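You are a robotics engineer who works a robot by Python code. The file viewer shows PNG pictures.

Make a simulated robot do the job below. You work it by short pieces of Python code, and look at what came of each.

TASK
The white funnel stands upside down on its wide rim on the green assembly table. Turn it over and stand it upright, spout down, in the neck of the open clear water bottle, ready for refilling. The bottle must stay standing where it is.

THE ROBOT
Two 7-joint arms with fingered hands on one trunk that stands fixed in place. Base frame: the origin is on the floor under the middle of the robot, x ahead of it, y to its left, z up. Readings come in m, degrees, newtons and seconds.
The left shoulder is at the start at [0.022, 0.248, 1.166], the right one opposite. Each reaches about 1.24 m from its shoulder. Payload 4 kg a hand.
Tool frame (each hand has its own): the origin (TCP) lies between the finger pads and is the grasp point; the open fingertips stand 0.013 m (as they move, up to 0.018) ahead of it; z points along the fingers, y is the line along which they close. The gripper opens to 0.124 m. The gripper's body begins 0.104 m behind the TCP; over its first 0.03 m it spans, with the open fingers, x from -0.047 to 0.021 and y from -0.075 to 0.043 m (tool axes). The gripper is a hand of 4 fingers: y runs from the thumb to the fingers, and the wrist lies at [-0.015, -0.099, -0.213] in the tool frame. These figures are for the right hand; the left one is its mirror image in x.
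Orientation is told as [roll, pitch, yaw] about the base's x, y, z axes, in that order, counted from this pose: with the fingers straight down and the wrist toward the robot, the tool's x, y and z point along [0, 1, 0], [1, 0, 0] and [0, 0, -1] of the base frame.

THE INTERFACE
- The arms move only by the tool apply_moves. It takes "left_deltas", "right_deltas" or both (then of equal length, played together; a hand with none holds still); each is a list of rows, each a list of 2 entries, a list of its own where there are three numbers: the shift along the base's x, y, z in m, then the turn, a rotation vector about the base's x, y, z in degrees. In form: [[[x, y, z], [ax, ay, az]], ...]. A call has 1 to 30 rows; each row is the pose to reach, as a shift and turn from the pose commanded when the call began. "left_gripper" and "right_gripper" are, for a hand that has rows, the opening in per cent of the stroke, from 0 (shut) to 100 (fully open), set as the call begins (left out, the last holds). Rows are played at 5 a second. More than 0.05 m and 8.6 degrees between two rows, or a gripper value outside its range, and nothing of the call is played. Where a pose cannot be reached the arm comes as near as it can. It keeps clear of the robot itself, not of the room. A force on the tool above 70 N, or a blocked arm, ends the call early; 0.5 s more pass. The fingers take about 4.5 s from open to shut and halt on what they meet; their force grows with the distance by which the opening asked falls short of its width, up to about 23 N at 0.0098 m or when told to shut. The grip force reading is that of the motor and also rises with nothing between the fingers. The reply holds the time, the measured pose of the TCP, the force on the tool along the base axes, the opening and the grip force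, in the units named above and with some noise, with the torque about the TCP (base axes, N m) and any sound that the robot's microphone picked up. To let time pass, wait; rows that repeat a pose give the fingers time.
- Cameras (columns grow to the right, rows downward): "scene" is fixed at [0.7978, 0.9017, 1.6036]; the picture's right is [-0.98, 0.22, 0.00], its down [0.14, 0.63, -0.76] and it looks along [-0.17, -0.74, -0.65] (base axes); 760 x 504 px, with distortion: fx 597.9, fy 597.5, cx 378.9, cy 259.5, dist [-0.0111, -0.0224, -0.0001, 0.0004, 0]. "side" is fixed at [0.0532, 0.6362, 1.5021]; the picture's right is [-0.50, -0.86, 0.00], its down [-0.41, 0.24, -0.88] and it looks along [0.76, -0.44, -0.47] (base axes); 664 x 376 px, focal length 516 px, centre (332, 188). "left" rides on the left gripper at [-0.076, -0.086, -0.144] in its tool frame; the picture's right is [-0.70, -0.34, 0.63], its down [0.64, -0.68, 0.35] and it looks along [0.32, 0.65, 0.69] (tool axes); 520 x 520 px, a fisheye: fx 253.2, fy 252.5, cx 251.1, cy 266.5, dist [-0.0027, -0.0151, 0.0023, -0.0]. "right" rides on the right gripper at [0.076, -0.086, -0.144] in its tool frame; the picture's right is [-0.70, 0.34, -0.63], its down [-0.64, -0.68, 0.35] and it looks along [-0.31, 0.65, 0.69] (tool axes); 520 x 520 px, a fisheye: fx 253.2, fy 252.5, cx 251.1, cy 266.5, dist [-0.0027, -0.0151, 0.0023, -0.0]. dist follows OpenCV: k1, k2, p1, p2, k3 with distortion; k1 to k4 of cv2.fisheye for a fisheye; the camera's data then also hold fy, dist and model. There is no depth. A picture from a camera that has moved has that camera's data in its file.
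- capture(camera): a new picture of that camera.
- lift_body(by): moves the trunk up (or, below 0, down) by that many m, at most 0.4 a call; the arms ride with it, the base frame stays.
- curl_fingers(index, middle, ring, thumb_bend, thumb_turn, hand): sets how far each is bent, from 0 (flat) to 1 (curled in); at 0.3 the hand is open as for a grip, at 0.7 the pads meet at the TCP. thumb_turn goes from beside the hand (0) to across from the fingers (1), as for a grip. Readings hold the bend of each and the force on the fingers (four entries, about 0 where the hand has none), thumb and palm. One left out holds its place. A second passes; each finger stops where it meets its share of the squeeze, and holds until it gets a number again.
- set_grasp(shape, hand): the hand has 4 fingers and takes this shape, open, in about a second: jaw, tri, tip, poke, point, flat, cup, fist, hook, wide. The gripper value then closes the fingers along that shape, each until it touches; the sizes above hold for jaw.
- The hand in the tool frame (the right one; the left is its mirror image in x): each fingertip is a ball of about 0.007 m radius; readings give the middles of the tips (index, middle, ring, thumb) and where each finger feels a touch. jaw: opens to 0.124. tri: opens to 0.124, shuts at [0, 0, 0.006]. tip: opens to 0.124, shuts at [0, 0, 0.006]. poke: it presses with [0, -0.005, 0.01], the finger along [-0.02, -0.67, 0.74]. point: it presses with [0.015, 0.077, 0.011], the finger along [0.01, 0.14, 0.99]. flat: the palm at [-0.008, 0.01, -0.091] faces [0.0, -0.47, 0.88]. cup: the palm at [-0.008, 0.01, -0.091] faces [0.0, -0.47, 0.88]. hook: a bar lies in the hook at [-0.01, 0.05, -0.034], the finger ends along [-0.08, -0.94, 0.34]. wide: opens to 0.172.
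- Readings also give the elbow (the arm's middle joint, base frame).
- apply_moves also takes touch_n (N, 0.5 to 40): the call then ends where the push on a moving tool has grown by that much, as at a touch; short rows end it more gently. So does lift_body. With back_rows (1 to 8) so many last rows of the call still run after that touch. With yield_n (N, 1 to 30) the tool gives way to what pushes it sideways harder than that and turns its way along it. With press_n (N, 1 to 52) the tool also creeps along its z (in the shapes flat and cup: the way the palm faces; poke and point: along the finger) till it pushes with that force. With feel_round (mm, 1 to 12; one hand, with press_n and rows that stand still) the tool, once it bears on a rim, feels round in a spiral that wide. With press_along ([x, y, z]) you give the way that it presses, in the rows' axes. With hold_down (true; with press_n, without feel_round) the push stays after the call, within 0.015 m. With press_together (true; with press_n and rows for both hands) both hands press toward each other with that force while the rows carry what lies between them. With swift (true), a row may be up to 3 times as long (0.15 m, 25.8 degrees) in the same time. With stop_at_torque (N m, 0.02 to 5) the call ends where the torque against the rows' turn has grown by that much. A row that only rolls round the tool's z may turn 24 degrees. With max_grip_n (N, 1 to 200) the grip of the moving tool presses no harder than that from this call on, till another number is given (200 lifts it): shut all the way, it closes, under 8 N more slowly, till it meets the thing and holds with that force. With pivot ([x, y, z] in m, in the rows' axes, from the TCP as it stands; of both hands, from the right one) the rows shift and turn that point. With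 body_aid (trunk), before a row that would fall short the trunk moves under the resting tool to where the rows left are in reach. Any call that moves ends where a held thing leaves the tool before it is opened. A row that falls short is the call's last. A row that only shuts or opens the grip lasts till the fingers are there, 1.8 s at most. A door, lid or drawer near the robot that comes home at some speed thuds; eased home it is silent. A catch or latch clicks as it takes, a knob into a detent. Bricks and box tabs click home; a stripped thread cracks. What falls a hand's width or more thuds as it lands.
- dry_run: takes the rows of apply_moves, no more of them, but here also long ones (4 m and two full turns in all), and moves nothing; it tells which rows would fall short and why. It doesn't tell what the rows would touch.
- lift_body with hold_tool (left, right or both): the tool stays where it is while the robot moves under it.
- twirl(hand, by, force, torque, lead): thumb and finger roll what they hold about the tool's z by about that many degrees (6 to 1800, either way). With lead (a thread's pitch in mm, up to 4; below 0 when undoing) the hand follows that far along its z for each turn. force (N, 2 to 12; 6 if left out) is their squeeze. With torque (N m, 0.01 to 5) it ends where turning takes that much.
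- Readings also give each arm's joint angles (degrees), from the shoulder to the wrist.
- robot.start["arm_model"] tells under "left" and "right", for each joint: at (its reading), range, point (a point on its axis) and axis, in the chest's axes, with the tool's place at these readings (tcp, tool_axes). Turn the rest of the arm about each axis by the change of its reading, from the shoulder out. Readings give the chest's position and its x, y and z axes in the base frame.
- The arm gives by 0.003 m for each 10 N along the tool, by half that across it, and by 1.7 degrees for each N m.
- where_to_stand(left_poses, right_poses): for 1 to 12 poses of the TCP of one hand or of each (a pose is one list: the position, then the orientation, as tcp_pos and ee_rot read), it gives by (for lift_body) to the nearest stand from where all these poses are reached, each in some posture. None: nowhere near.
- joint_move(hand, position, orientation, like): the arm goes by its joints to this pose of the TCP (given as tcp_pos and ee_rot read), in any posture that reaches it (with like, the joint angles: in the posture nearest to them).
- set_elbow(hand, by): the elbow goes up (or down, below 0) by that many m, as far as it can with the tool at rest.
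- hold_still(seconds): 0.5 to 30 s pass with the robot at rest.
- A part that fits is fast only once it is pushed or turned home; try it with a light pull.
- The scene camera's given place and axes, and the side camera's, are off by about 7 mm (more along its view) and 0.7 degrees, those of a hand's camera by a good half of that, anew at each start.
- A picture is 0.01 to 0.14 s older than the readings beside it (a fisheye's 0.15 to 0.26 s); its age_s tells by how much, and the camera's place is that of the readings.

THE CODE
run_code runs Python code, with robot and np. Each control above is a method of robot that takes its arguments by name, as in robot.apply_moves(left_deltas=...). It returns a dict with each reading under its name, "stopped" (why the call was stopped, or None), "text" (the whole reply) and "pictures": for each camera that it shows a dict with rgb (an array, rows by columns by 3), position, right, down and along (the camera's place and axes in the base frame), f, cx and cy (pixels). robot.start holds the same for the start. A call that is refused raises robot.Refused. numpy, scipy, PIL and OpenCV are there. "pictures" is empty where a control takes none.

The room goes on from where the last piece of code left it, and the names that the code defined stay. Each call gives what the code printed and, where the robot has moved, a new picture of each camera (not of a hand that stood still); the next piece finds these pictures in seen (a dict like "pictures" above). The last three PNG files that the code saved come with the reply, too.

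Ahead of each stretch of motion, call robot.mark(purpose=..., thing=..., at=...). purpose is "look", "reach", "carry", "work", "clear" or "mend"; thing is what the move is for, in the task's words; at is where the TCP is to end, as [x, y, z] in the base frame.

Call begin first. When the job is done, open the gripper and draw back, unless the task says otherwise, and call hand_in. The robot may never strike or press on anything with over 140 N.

Request:
begin()

```text
The code runs in /workdir/runs/start0.
t: 0.0
left_tcp_pos: [0.5634, 0.5717, 1.2662]
left_ee_rot: [-0.1, 0.1, 0.0]
left_contact_force: [-0.3, 0.5, 0.7]
left_wrist_torque: [0.03, -0.03, 0.03]
left_gripper_width: 0.1235
left_grasp_force: 0.1
left_shape: jaw
left_bend: [0.3, 0.3, 0.3, 0.3, 0.98]
left_finger forces: [0.0, 0.0, 0.0, 0.0, 0.0, 0.0]
left_fingertips: [[-0.008, 0.068, 0.0046], [0.0092, 0.0691, 0.0047], [0.0258, 0.0702, 0.0008], [-0.0003, -0.0688, 0.0009]]
left_joint angles: [66.0, 71.9, -14.4, 109.9, 78.2, -106.7, 24.3]
left_elbow: [0.1896, 0.7403, 1.1198]
right_tcp_pos: [0.8855, -0.0095, 1.2309]
right_ee_rot: [-0.1, 0.1, 0.0]
right_contact_force: [-0.5, 0.3, 0.2]
right_wrist_torque: [0.0, -0.02, 0.03]
right_gripper_width: 0.124
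right_grasp_force: 0.1
right_shape: jaw
right_bend: [0.3, 0.3, 0.3, 0.3, 0.98]
right_finger forces: [0.0, 0.0, 0.0, 0.0, 0.1, 0.0]
right_fingertips: [[0.008, 0.0693, 0.0046], [-0.0083, 0.0693, 0.0049], [-0.0261, 0.0703, -0.0003], [-0.0007, -0.0688, 0.0013]]
right_joint angles: [102.4, 18.9, -70.8, 74.9, -117.9, 91.4, -128.7]
right_elbow: [0.5158, -0.3846, 1.2562]
trunk travel left (down, up): [-0.324, 0.153]
chest position: [-0.0117, 0.0037, 1.1655]
chest axes: [[0.998, 0.0, -0.0629], [-0.0002, 1.0, -0.0034], [0.0629, 0.0034, 0.998]]
at 0 s; pictures: scene, right, left, side
```

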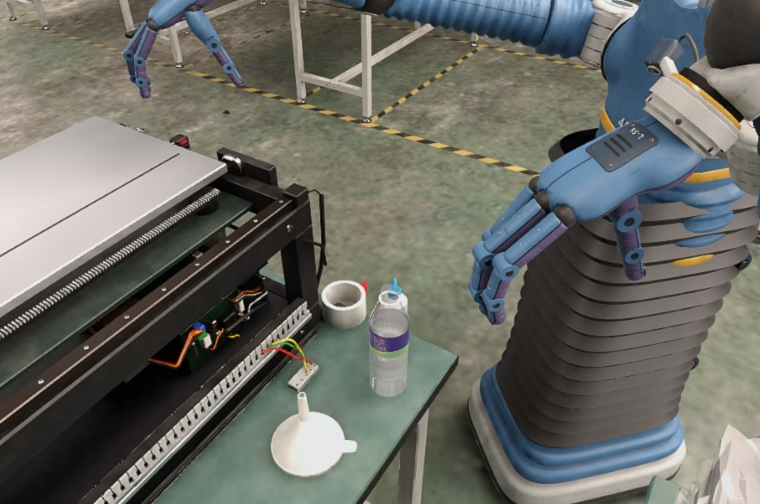

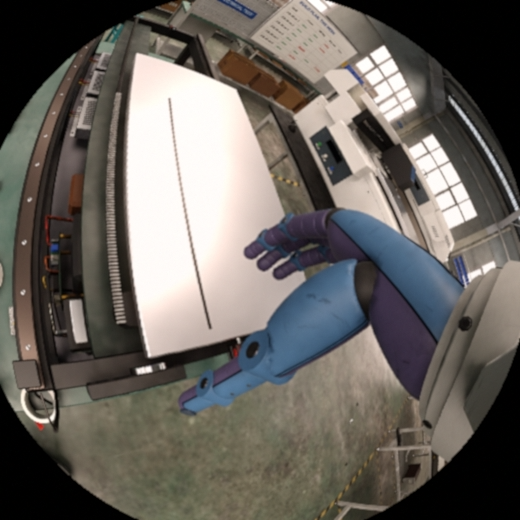

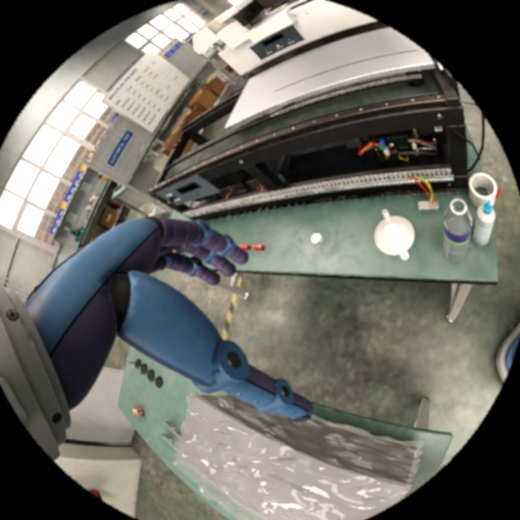

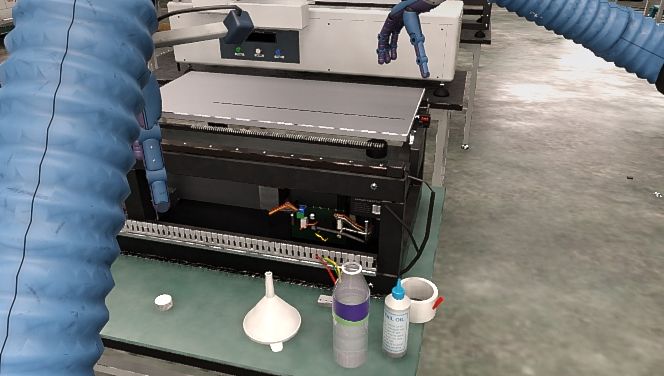

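```python
import cv2, json
from PIL import Image
P0=robot.start['pictures']
for k,v in P0.items():
    print(k,{a:(b if a!='rgb' else b.shape) for a,b in v.items()})
print(json.dumps(robot.start['arm_model'],default=lambda x:np.array(x).tolist()))
print(robot.start.keys())
def crop(p,box,s,name):
    im=Image.fromarray(np.array(p['rgb']).astype('uint8')).crop(box); im=im.resize((im.width*s,im.height*s),Image.BICUBIC); im.save(name)
crop(P0['scene'],(250,260,470,500),4,'a.png')
crop(P0['side'],(220,240,460,376),5,'b.png')
crop(P0['left'],(350,160,520,300),6,'c.png')
```

```text
scene {'position': array([0.7978, 0.9017, 1.6036]), 'right': array([-0.976,  0.218,  0.   ]), 'down': array([ 0.1413,  0.6328, -0.7613]), 'along': array([-0.166 , -0.743 , -0.6484]), 'f': 597.9, 'cx': 378.9, 'cy': 259.5, 'fy': 597.5, 'dist': array([-0.0111, -0.0224, -0.0001,  0.0004,  0.    ]), 'model': 'radial', 'age_s': 0.015, 'rgb': (504, 760, 3)}
right {'position': array([0.7995, 0.0679, 1.3753]), 'right': array([ 0.337 , -0.6951,  0.635 ]), 'down': array([-0.6813, -0.6455, -0.3451]), 'along': array([ 0.6499, -0.3163, -0.6911]), 'f': 253.2, 'cx': 251.1, 'cy': 266.5, 'fy': 252.5, 'dist': array([-0.0027, -0.0151,  0.0023, -0.    ]), 'model': 'fisheye', 'age_s': 0.235, 'rgb': (520, 520, 3)}
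left {'position': array([0.4767, 0.4956, 1.4112]), 'right': array([-0.3372, -0.6972, -0.6326]), 'down': array([-0.6831,  0.6436, -0.3453]), 'along': array([ 0.6478,  0.3157, -0.6932]), 'f': 253.2, 'cx': 251.1, 'cy': 266.5, 'fy': 252.5, 'dist': array([-0.0027, -0.0151,  0.0023, -0.    ]), 'model': 'fisheye', 'age_s': 0.179, 'rgb': (520, 520, 3)}
side {'position': array([0.0532, 0.6362, 1.5021]), 'right': array([-0.5044, -0.8635,  0.    ]), 'down': array([-0.4088,  0.2388, -0.8809]), 'along': array([ 0.7606, -0.4443, -0.4734]), 'f': 516.5, 'cx': 332.0, 'cy': 188.0, 'age_s': 0.024, 'rgb': (376, 664, 3)}
{"left": {"at": [66.04, 71.93, -14.44, 109.9, 78.18, -106.66, 24.34], "range": [[-66.0, 170.0], [-23.0, 147.0], [-147.0, 147.0], [2.0, 144.0], [-164.0, 164.0], [-115.0, 115.0], [-172.0, 172.0]], "point": [[0.0341, 0.1588, 0.0023], [0.0341, 0.2441, 0.0026], [0.0783, 0.3925, -0.0163], [0.2038, 0.7358, -0.0315], [0.2938, 0.7062, 0.0948], [0.4483, 0.576, 0.3511], [0.4843, 0.5763, 0.3095]], "axis": [[0.0002, -1.0, -0.0034], [0.4017, -0.003, 0.9158], [-0.2838, -0.9512, 0.1213], [0.743, -0.2981, -0.5992], [-0.4733, 0.399, -0.7854], [-0.311, -0.9098, -0.2747], [-0.6539, -0.005, 0.7566]], "slides": [false, false, false, false, false, false, false], "tcp": [0.5614, 0.5623, 0.1449], "tool_axes": [[-0.0009, 1.0, 0.0058], [0.9978, 0.0005, 0.0668], [0.0668, 0.0058, -0.9977]]}, "right": {"at": [102.39, 18.85, -70.76, 74.94, -117.91, 91.38, -128.75], "range": [[-66.0, 170.0], [-23.0, 147.0], [-147.0, 147.0], [2.0, 144.0], [-164.0, 164.0], [-115.0, 115.0], [-172.0, 172.0]], "point": [[0.0342, -0.1667, 0.0012], [0.0342, -0.252, 0.0009], [0.1782, -0.3025, 0.0332], [0.5226, -0.3877, 0.1226], [0.6233, -0.2882, 0.1925], [0.7725, -0.0344, 0.3334], [0.8085, -0.0341, 0.2918]], "axis": [[0.0002, -1.0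, -0.0034], [0.2194, 0.0034, -0.9756], [0.9234, -0.3237, 0.2065], [-0.311, -0.3149, 0.8967], [0.4573, 0.7775, 0.4316], [-0.5907, 0.6284, -0.5061], [0.6536, 0.0048, -0.7568]], "slides": [false, false, false, false, false, false, false], "tcp": [0.8856, -0.0181, 0.1273], "tool_axes": [[-0.0007, 1.0, 0.0058], [0.9978, 0.0003, 0.0665], [0.0665, 0.0058, -0.9978]]}}
dict_keys(['stopped', 'text', 't', 'left_tcp_pos', 'left_ee_rot', 'left_contact_force', 'left_wrist_torque', 'left_gripper_width', 'left_grasp_force', 'left_shape', 'left_bend', 'left_finger forces', 'left_fingertips', 'left_joint angles', 'left_elbow', 'right_tcp_pos', 'right_ee_rot', 'right_contact_force', 'right_wrist_torque', 'right_gripper_width', 'right_grasp_force', 'right_shape', 'right_bend', 'right_finger forces', 'right_fingertips', 'right_joint angles', 'right_elbow', 'trunk travel left (down, up)', 'chest position', 'chest axes', 'pictures', 'arm_model'])
at 0 s; pictures: a.png, b.png, c.png
```

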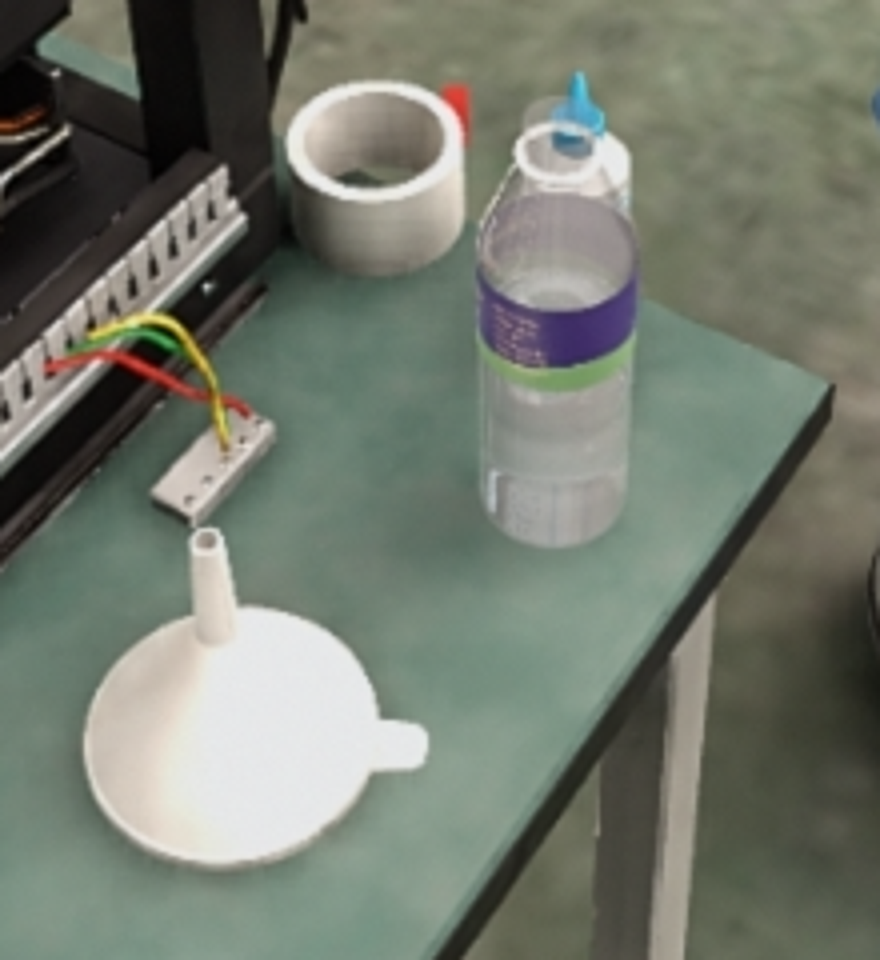

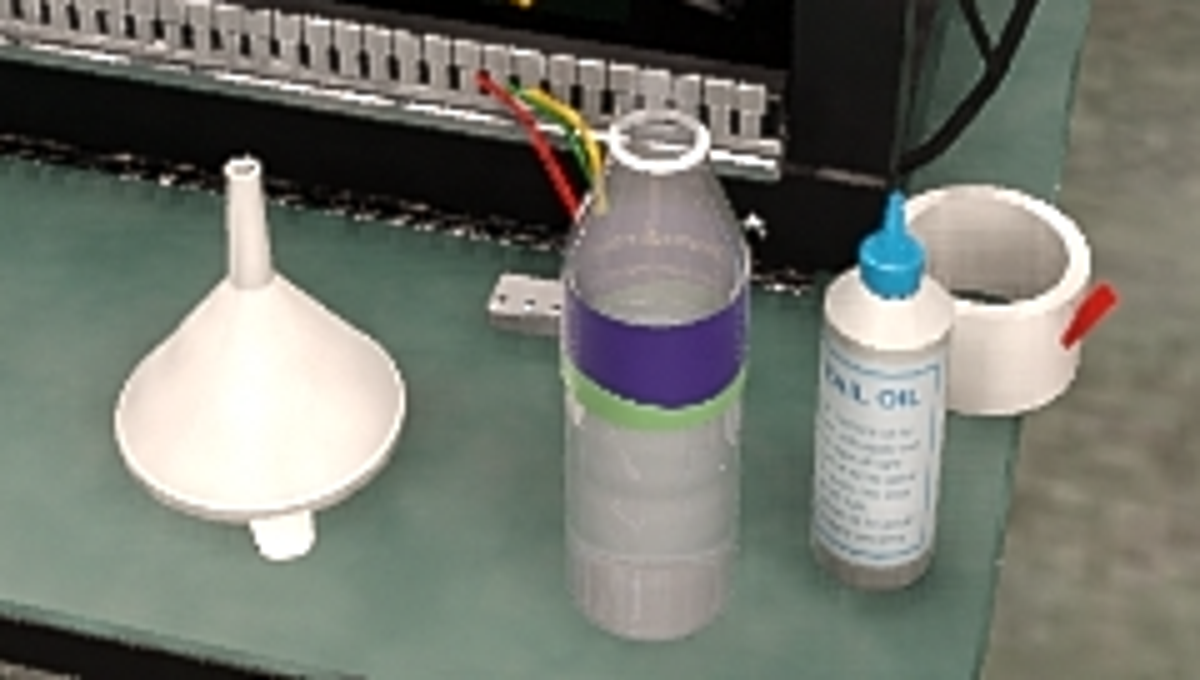

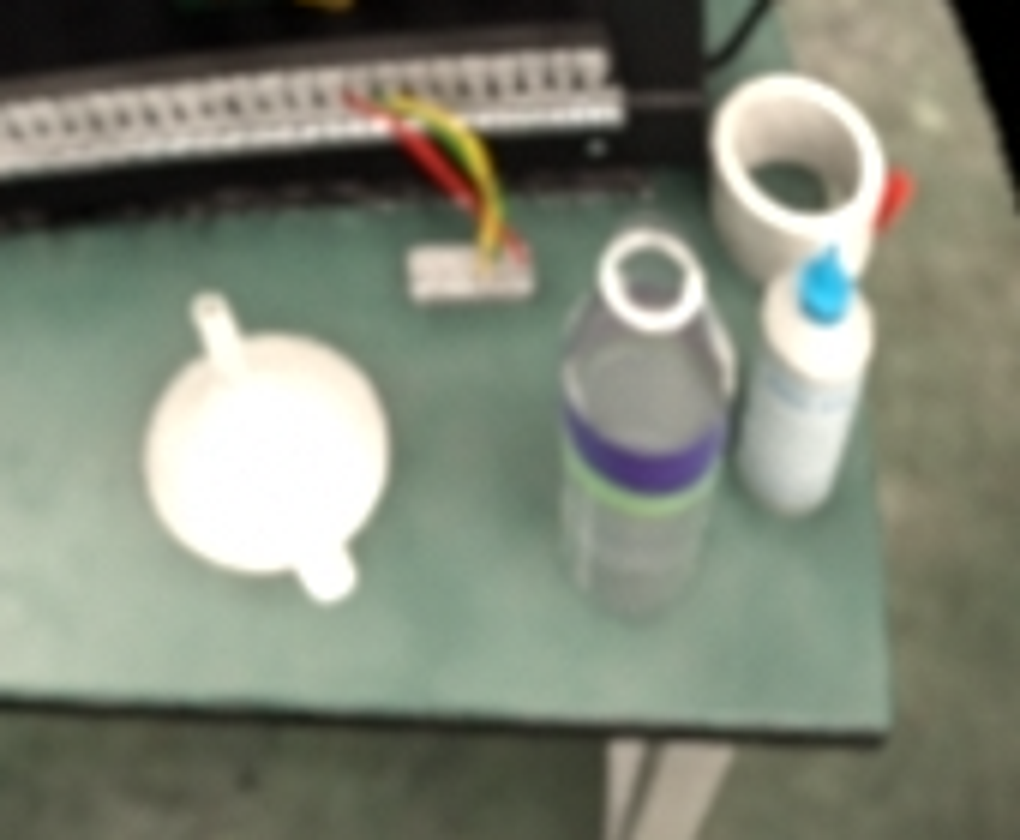

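```python
from scipy.spatial.transform import Rotation as Rot
from scipy.optimize import least_squares
def Kof(p): return np.array([[p['f'],0,p['cx']],[0,p.get('fy',p['f']),p['cy']],[0,0,1.]])
def Rof(p): return np.array([p['right'],p['down'],p['along']],float)
def ray(p,uv):
    uv=np.array(uv,float).reshape(1,1,2); K=Kof(p)
    if p.get('model')=='fisheye': n=cv2.fisheye.undistortPoints(uv,K,np.array(p['dist'],float))[0,0]
    elif 'dist' in p: n=cv2.undistortPoints(uv,K,np.array(p['dist'],float))[0,0]
    else: n=np.array([(uv[0,0,0]-p['cx'])/p['f'],(uv[0,0,1]-p['cy'])/p['f']])
    d=Rof(p).T@np.array([n[0],n[1],1]); return np.array(p['position'],float),d/np.linalg.norm(d)
def proj(p,X):
    X=np.atleast_2d(np.array(X,float)); c=(X-p['position'])@Rof(p).T; K=Kof(p)
    if p.get('model')=='fisheye':
        r=np.hypot(c[:,0],c[:,1]); th=np.arctan2(r,c[:,2]); k=p['dist']
        td=th*(1+k[0]*th**2+k[1]*th**4+k[2]*th**6+k[3]*th**8)
        n=c[:,:2]*(td/np.maximum(r,1e-9))[:,None]
    else:
        n=c[:,:2]/c[:,2:]
        if 'dist' in p:
            k=p['dist']; r2=(n**2).sum(1); x,y=n.T
            s=1+k[0]*r2+k[1]*r2**2+k[4]*r2**3
            n=np.stack([x*s+2*k[2]*x*y+k[3]*(r2+2*x*x),y*s+k[2]*(r2+2*y*y)+2*k[3]*x*y],1)
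    return n*[K[0,0],K[1,1]]+[K[0,2],K[1,2]]
def tri(obs):
    A=np.zeros((3,3));b=np.zeros(3)
    for p,uv in obs:
        o,d=ray(p,uv); M=np.eye(3)-np.outer(d,d); A+=M;b+=M@o
    X=np.linalg.solve(A,b)
    return X,[np.round(proj(p,X)[0]-uv,1).tolist() for p,uv in obs]
def onz(p,uv,z):
    o,d=ray(p,uv); return o+d*(z-o[2])/d[2]
sc=lambda u,v:(P0['scene'],(250+u/4-.5,260+v/4-.5))
sd=lambda u,v:(P0['side'],(220+u/5-.5,240+v/5-.5))
lf=lambda u,v:(P0['left'],(350+u/6-.5,160+v/6-.5))
np.set_printoptions(precision=4,suppress=True,linewidth=160)
feats={'spout':[sc(206,541),sd(243,167),lf(208,308)],
'neckring':[sc(557,153),sd(659,141),lf(651,280)],
'oiltip':[sc(579,75),sd(897,195),lf(833,249)],
'tape top':[sc(375,140),sd(985,247),lf(798,152)],
'tab':[sc(412,745),sd(284,543),lf(330,582)],
'rimc':[sc(232,736),sd(260,420),lf(267,453)],
'corner':[sc(833,385),lf(888,725)],
'conn':[sc(213,463),lf(470,268)],
'redwire':[sc(50,367),sd(483,80),lf(349,98)],
}
for k,o in feats.items(): print(k,*tri(o))
```

```text
spout [0.7942 0.3549 0.8969] [[-2.0, -3.1], [-5.4, 1.5], [3.3, -0.1]]
neckring [0.6424 0.2624 0.9715] [[-1.8, -2.4], [-4.0, 2.2], [2.5, -0.1]]
oiltip [0.6133 0.1818 0.9352] [[-1.5, -2.5], [-3.6, 2.8], [1.8, -0.4]]
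tape top [0.6872 0.0742 0.8153] [[-2.2, -3.2], [-3.6, 2.5], [1.8, 0.5]]
tab [0.7258 0.3762 0.7733] [[-1.7, -2.7], [-5.3, 1.9], [2.7, -0.3]]
rimc [0.7946 0.355  0.7702] [[-1.8, -2.6], [-4.9, 1.4], [2.7, -0.1]]
corner [0.5042 0.2344 0.7666] [[-1.3, -1.0], [-0.1, 1.3]]
conn [0.7852 0.2301 0.7841] [[-1.4, -1.8], [-0.0, 1.4]]
redwire [0.8465 0.2225 0.8564] [[-2.2, -3.0], [-4.4, 1.3], [2.8, 0.3]]
at 0 s; pictures: none, as the robot has not moved
```

```python
R0=np.array([[0,1,0],[1,0,0],[0,0,-1.]]).T
def Rtool(rpy): return Rot.from_euler('xyz',rpy,degrees=True).as_matrix()@R0
def rpy_of(R): return Rot.from_matrix(R@R0.T).as_euler('xyz',degrees=True)
S=robot.start
tips={h:np.array(S[h+'_tcp_pos'])+np.array(S[h+'_fingertips'])@Rtool(S[h+'_ee_rot']).T for h in('left','right')}
from PIL import ImageDraw
def view(p,box,s,name=None,pts=None,lines=None,gamma=1):
    a=np.array(p['rgb']).astype('uint8')
    if gamma!=1: a=(255*(a/255.)**gamma).astype('uint8')
    im=Image.fromarray(a).crop(box); im=im.resize((int(im.width*s),int(im.height*s)),Image.BICUBIC)
    d=ImageDraw.Draw(im)
    T=lambda X:(proj(p,X)+.5-box[:2])*s
    if pts is not None:
        for u,v in T(pts): d.ellipse((u-2,v-2,u+2,v+2),fill=(255,0,0))
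    for L in lines or []:
        d.line([tuple(q) for q in T(L)],fill=(255,0,0),width=1)
    if name: im.save(name)
    return im
def join(ims,name):
    W=sum(i.width for i in ims);H=max(i.height for i in ims);o=Image.new('RGB',(W,H));x=0
    for i in ims:o.paste(i,(x,0));x+=i.width
    o.save(name)
view(P0['scene'],(110,20,260,110),8,'a.png',tips['right'])
view(P0['scene'],(460,220,660,340),6,'b.png',tips['left'])
join([view(P0['side'],(365,20,445,90),8,None,tips['right']),view(P0['side'],(125,140,190,225),8,None,tips['left'])],'c.png')
for c in('scene','side'):
    for h in tips: print(c,h,proj(P0[c],tips[h]))
```

```text
scene left [[484.8577 286.9906]
 [490.9276 301.3568]
 [497.6927 312.4376]
 [638.2337 265.9675]]
scene right [[144.6787  84.2727]
 [145.5414  80.0042]
 [144.8889  72.0923]
 [237.6078  71.1152]]
side left [[130.0959 151.2114]
 [114.005  154.1488]
 [ 97.3275 153.7475]
 [151.3462 201.6261]]
side right [[377.0402  57.5335]
 [383.3073  56.6977]
 [389.9129  53.1289]
 [421.6673  70.623 ]]
at 0 s; pictures: a.png, b.png, c.png
```

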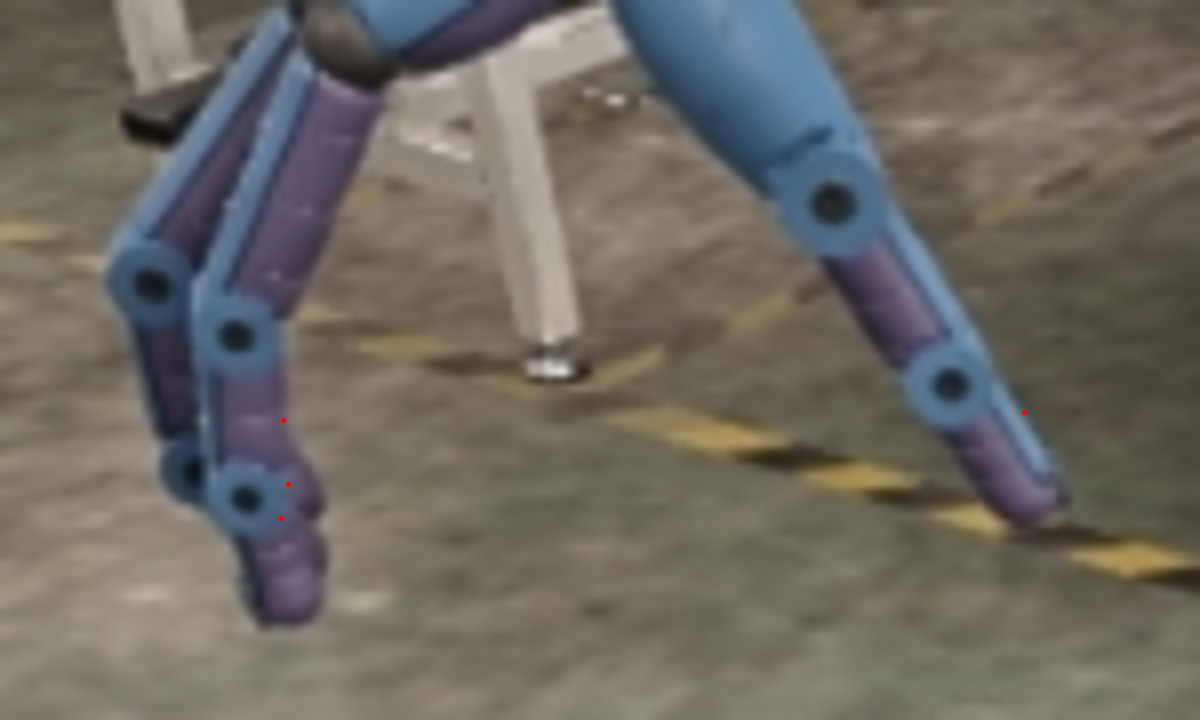

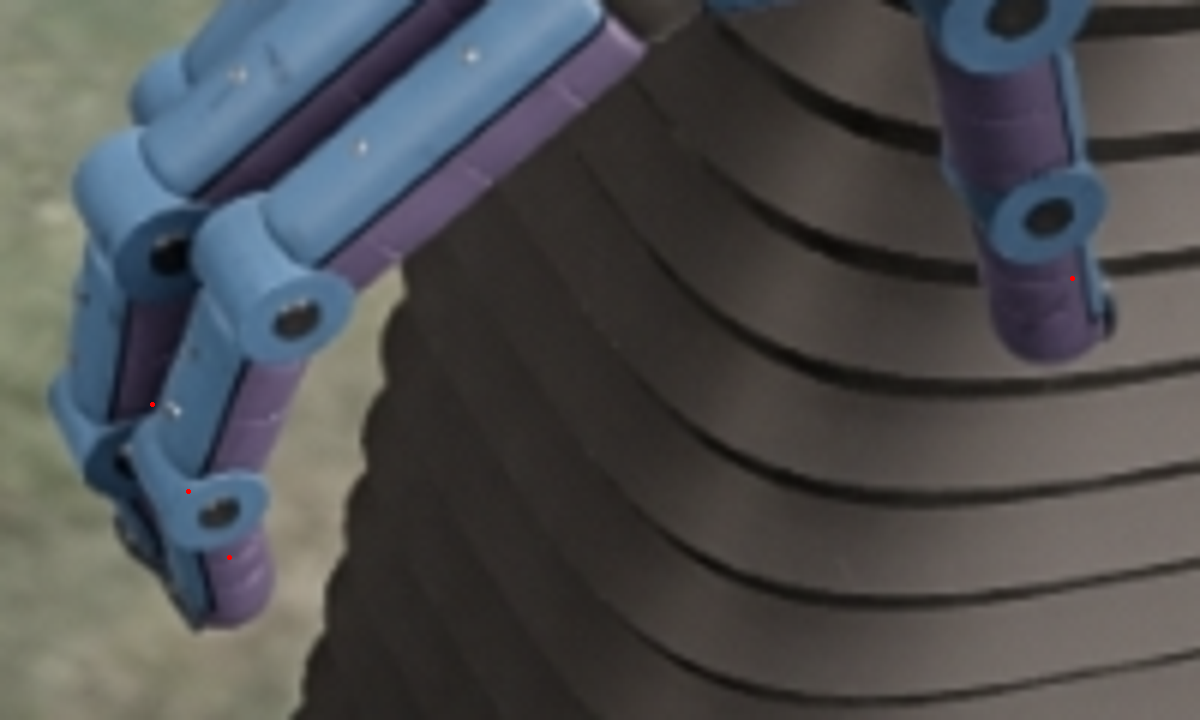

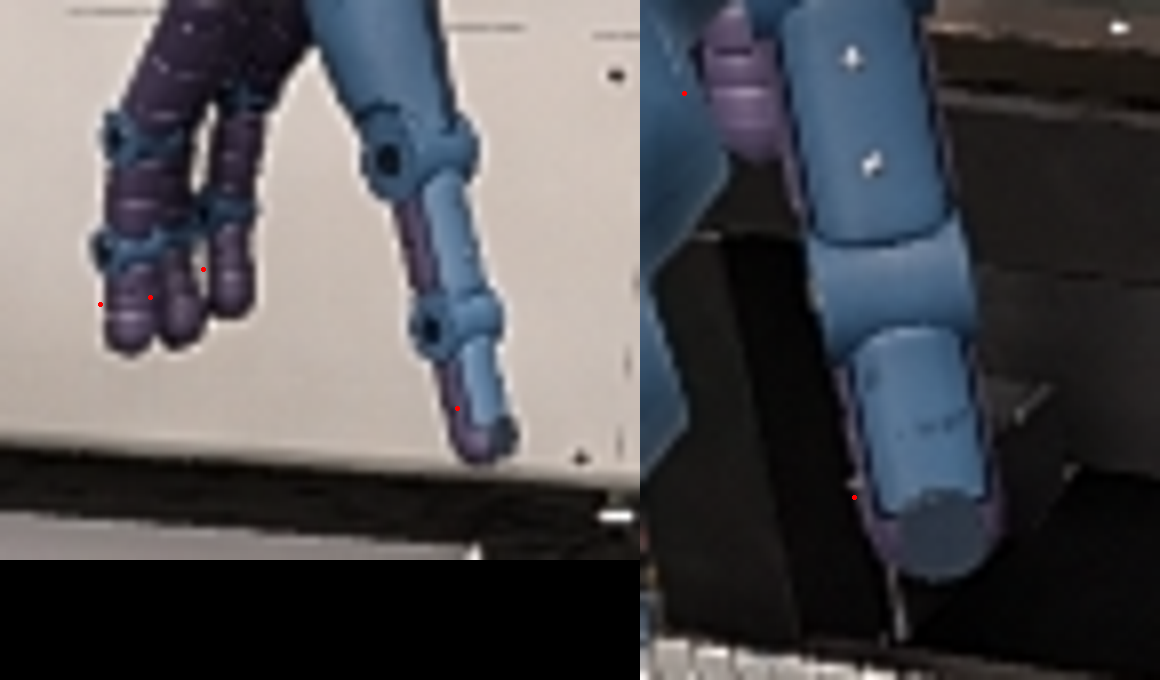

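```python
join([view(P0['left'],(180,220,270,300),7,None,tips['left']),view(P0['left'],(260,370,330,440),7,None,tips['left'])],'a.png')
join([view(P0['right'],(230,215,320,295),7,None,tips['right']),view(P0['right'],(165,360,235,430),7,None,tips['right'])],'b.png')
view(P0['right'],(0,0,330,450),3,'c.png')
print(proj(P0['left'],tips['left']),proj(P0['right'],tips['right']))
```

```text
[[245.5656 255.14  ]
 [232.3272 266.7296]
 [217.2608 275.902 ]
 [305.1998 407.1204]] [[257.6819 255.8576]
 [269.716  267.6824]
 [286.6233 277.2967]
 [198.7681 409.9392]]
at 0 s; pictures: a.png, b.png, c.png
```

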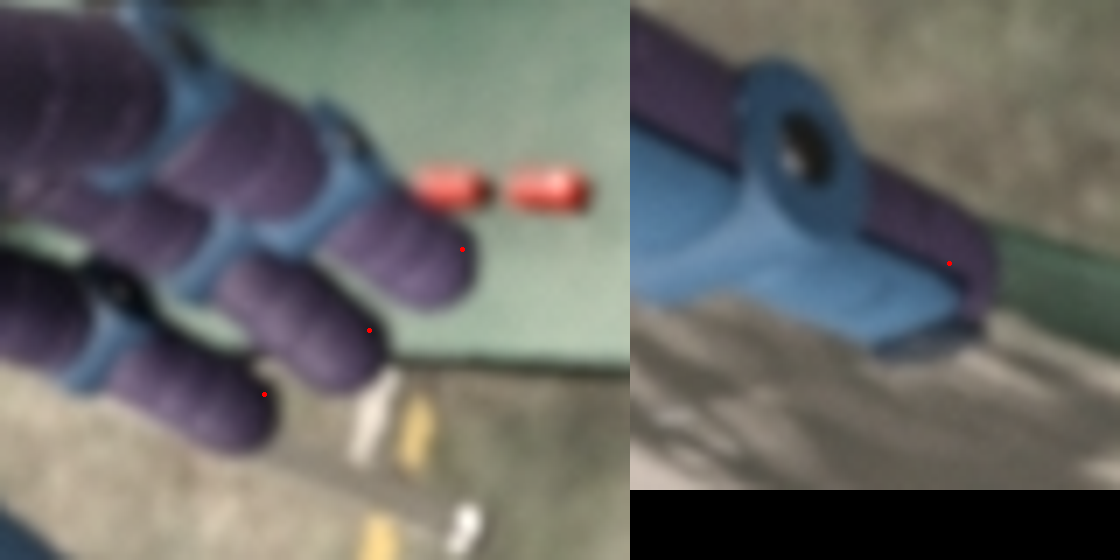

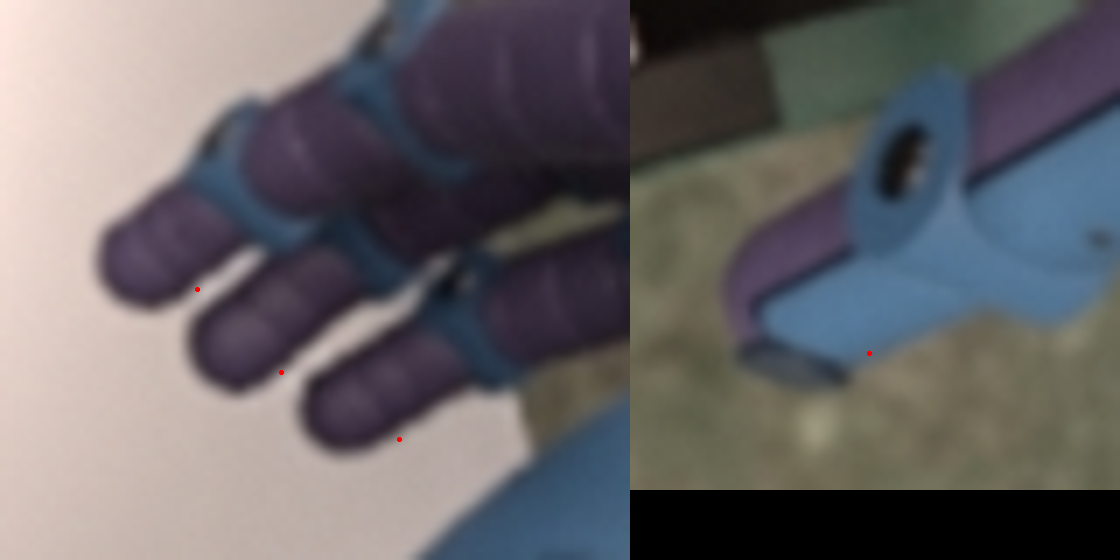

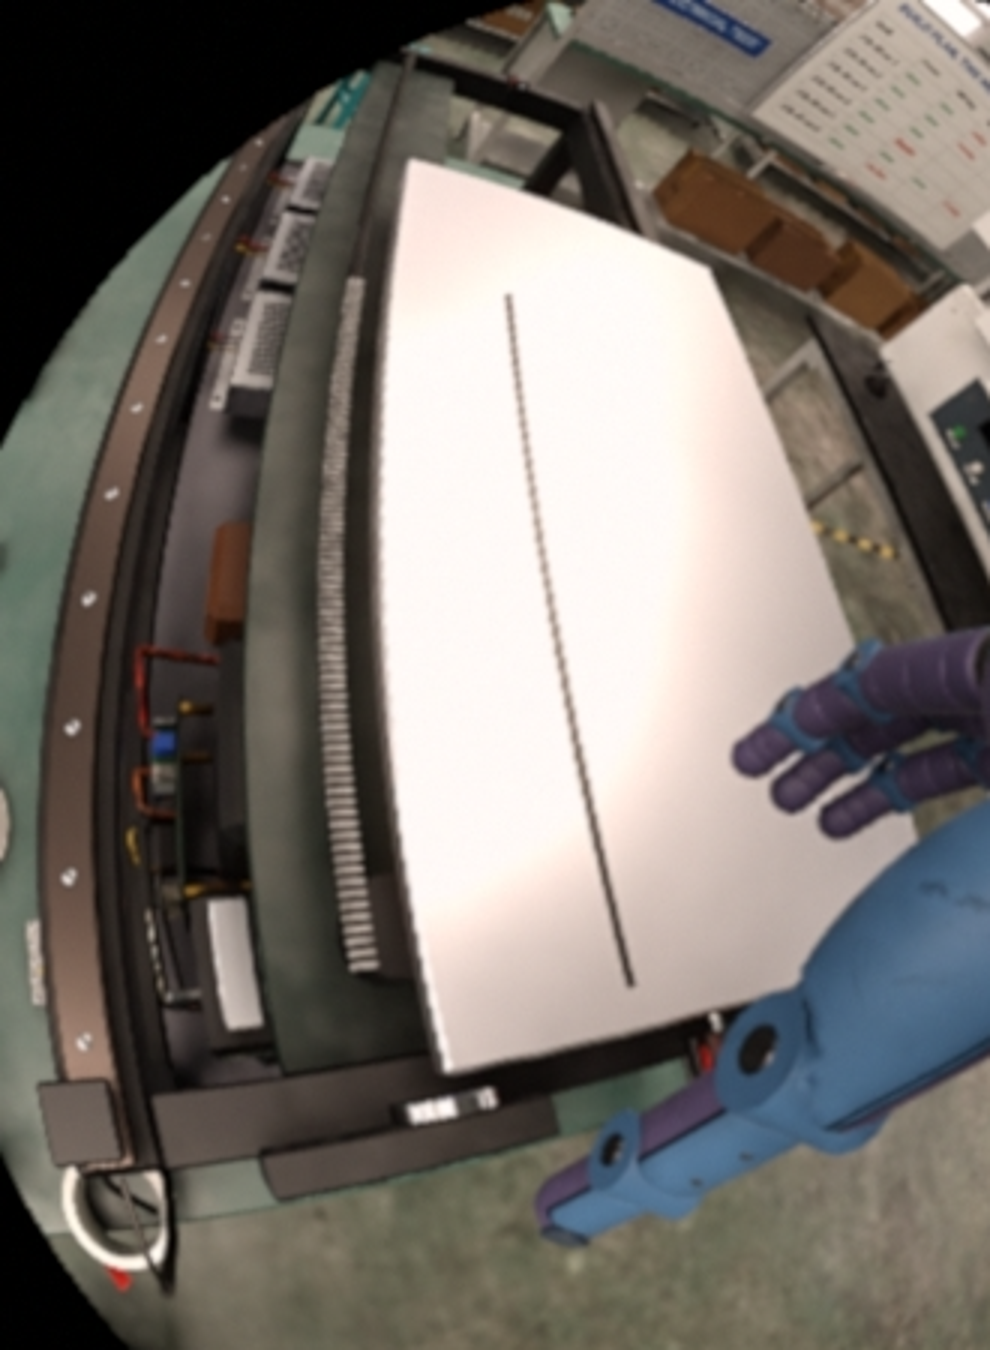

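```python
def px(box,s,u,v): return np.array([box[0]+u/s-.5,box[1]+v/s-.5])
known=[('scene',P0['scene'],tips['right'][0],px((110,20),8,289,587),.7),
('scene',P0['scene'],tips['right'][3],px((110,20),8,1025,485),.7),
('scene',P0['scene'],tips['left'][2],px((460,220),6,228,582),1),
('scene',P0['scene'],tips['left'][3],px((460,220),6,1047,310),1),
('side',P0['side'],tips['right'][0],px((365,20),8,130,330),.5),
('side',P0['side'],tips['right'][1],px((365,20),8,180,323),.5),
('side',P0['side'],tips['right'][2],px((365,20),8,231,296),.5),
('side',P0['side'],tips['right'][3],px((365,20),8,482,434),.5),
('side',P0['side'],tips['left'][3],px((125,140),8,295,512),1),
('side',P0['side'],tips['left'][0],px((125,140),8,117,115),1),
('left',P0['left'],tips['left'][0],px((180,220),7,430,262),.7),
('left',P0['left'],tips['left'][1],px((180,220),7,338,344),.7),
('left',P0['left'],tips['left'][2],px((180,220),7,230,406),.7),
('left',P0['left'],tips['left'][3],px((260,370),7,295,285),2),
('right',P0['right'],tips['right'][0],px((230,215),7,147,259),.7),
('right',P0['right'],tips['right'][1],px((230,215),7,237,342),.7),
('right',P0['right'],tips['right'][2],px((230,215),7,350,407),.7),
('right',P0['right'],tips['right'][3],px((165,360),7,170,298),2)]
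def corr(p,c):
    q=dict(p); R=Rof(p); U,_,V=np.linalg.svd(R);R=U@V
    q['position']=np.array(p['position'])+R.T@c[3:]
    R2=Rot.from_rotvec(c[:3]).as_matrix()@R
    q['right'],q['down'],q['along']=R2; return q
cams=['scene','side','left','right']
name_of={id(P0[c]):c for c in cams}
F={k:[(name_of[id(p)],p,np.array(uv),.5 if k not in('rimc','tab','conn') else 1.5) for p,uv in o] for k,o in feats.items()}
def BA():
    ks=list(F); X0=[tri([(p,uv) for _,p,uv,_ in F[k]])[0] for k in ks]
    def res(x):
        C={c:x[6*i:6*i+6] for i,c in enumerate(cams)}; r=[]
        for c in cams:
            m=1 if c in('scene','side') else .6
            r+=list(C[c][:3]/np.radians(.6*m))+list(C[c][3:]/(np.array([.006,.006,.009])*m))
        for c,p,X,uv,s in known: r+=list((proj(corr(p,C[c]),X)[0]-uv)/s)
        for j,k in enumerate(ks):
            for c,p,uv,s in F[k]: r+=list((proj(corr(p,C[c]),x[24+3*j:27+3*j])[0]-uv)/s)
        return np.array(r)
    o=least_squares(res,np.r_[np.zeros(24),np.ravel(X0)],x_scale=.01)
    sdv=np.sqrt(np.diag(np.linalg.inv(o.jac.T@o.jac)))
    C={c:o.x[6*i:6*i+6] for i,c in enumerate(cams)}
    X={k:o.x[24+3*j:27+3*j] for j,k in enumerate(ks)}
    print('rms',np.sqrt((o.fun**2).mean()),'max',abs(o.fun).max())
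    for c in cams: print(c,np.degrees(C[c][:3]),C[c][3:])
    for j,k in enumerate(ks): print(k,X[k],sdv[24+3*j:27+3*j])
    return C,X
C,X=BA()
Q0={c:corr(P0[c],C[c]) for c in cams}
view(Q0['scene'],(0,100,360,504),3,'a.png',gamma=.6)
view(Q0['side'],(100,50,460,376),3.5,'b.png',gamma=.6)
view(Q0['left'],(150,10,520,330),3.5,'c.png',gamma=.6)
```

```text
rms 0.46378365229411406 max 1.5423372832940274
scene [-0.735  -0.132  -0.1931] [-0.0011  0.0018 -0.006 ]
side [-0.2343  0.3888 -0.1028] [-0.0018  0.0004 -0.0111]
left [-0.0789 -0.5287 -0.0414] [ 0.002  -0.0014  0.0001]
right [ 0.1211 -0.1582  0.0452] [ 0.0056  0.0036 -0.0019]
spout [0.791  0.3561 0.905 ] [0.0015 0.0014 0.002 ]
neckring [0.6393 0.2654 0.9814] [0.0012 0.0014 0.0017]
oiltip [0.6101 0.1859 0.9466] [0.0013 0.0018 0.002 ]
tape top [0.6826 0.08   0.8294] [0.0018 0.0025 0.0027]
tab [0.7228 0.3768 0.7824] [0.0027 0.0028 0.0046]
rimc [0.791  0.3558 0.7799] [0.0029 0.003  0.0047]
corner [0.5006 0.2304 0.776 ] [0.002  0.0037 0.0054]
conn [0.7816 0.2215 0.7865] [0.003  0.0066 0.0086]
redwire [0.8418 0.2253 0.8673] [0.0018 0.0019 0.0023]
at 0 s; pictures: a.png, b.png, c.png
```

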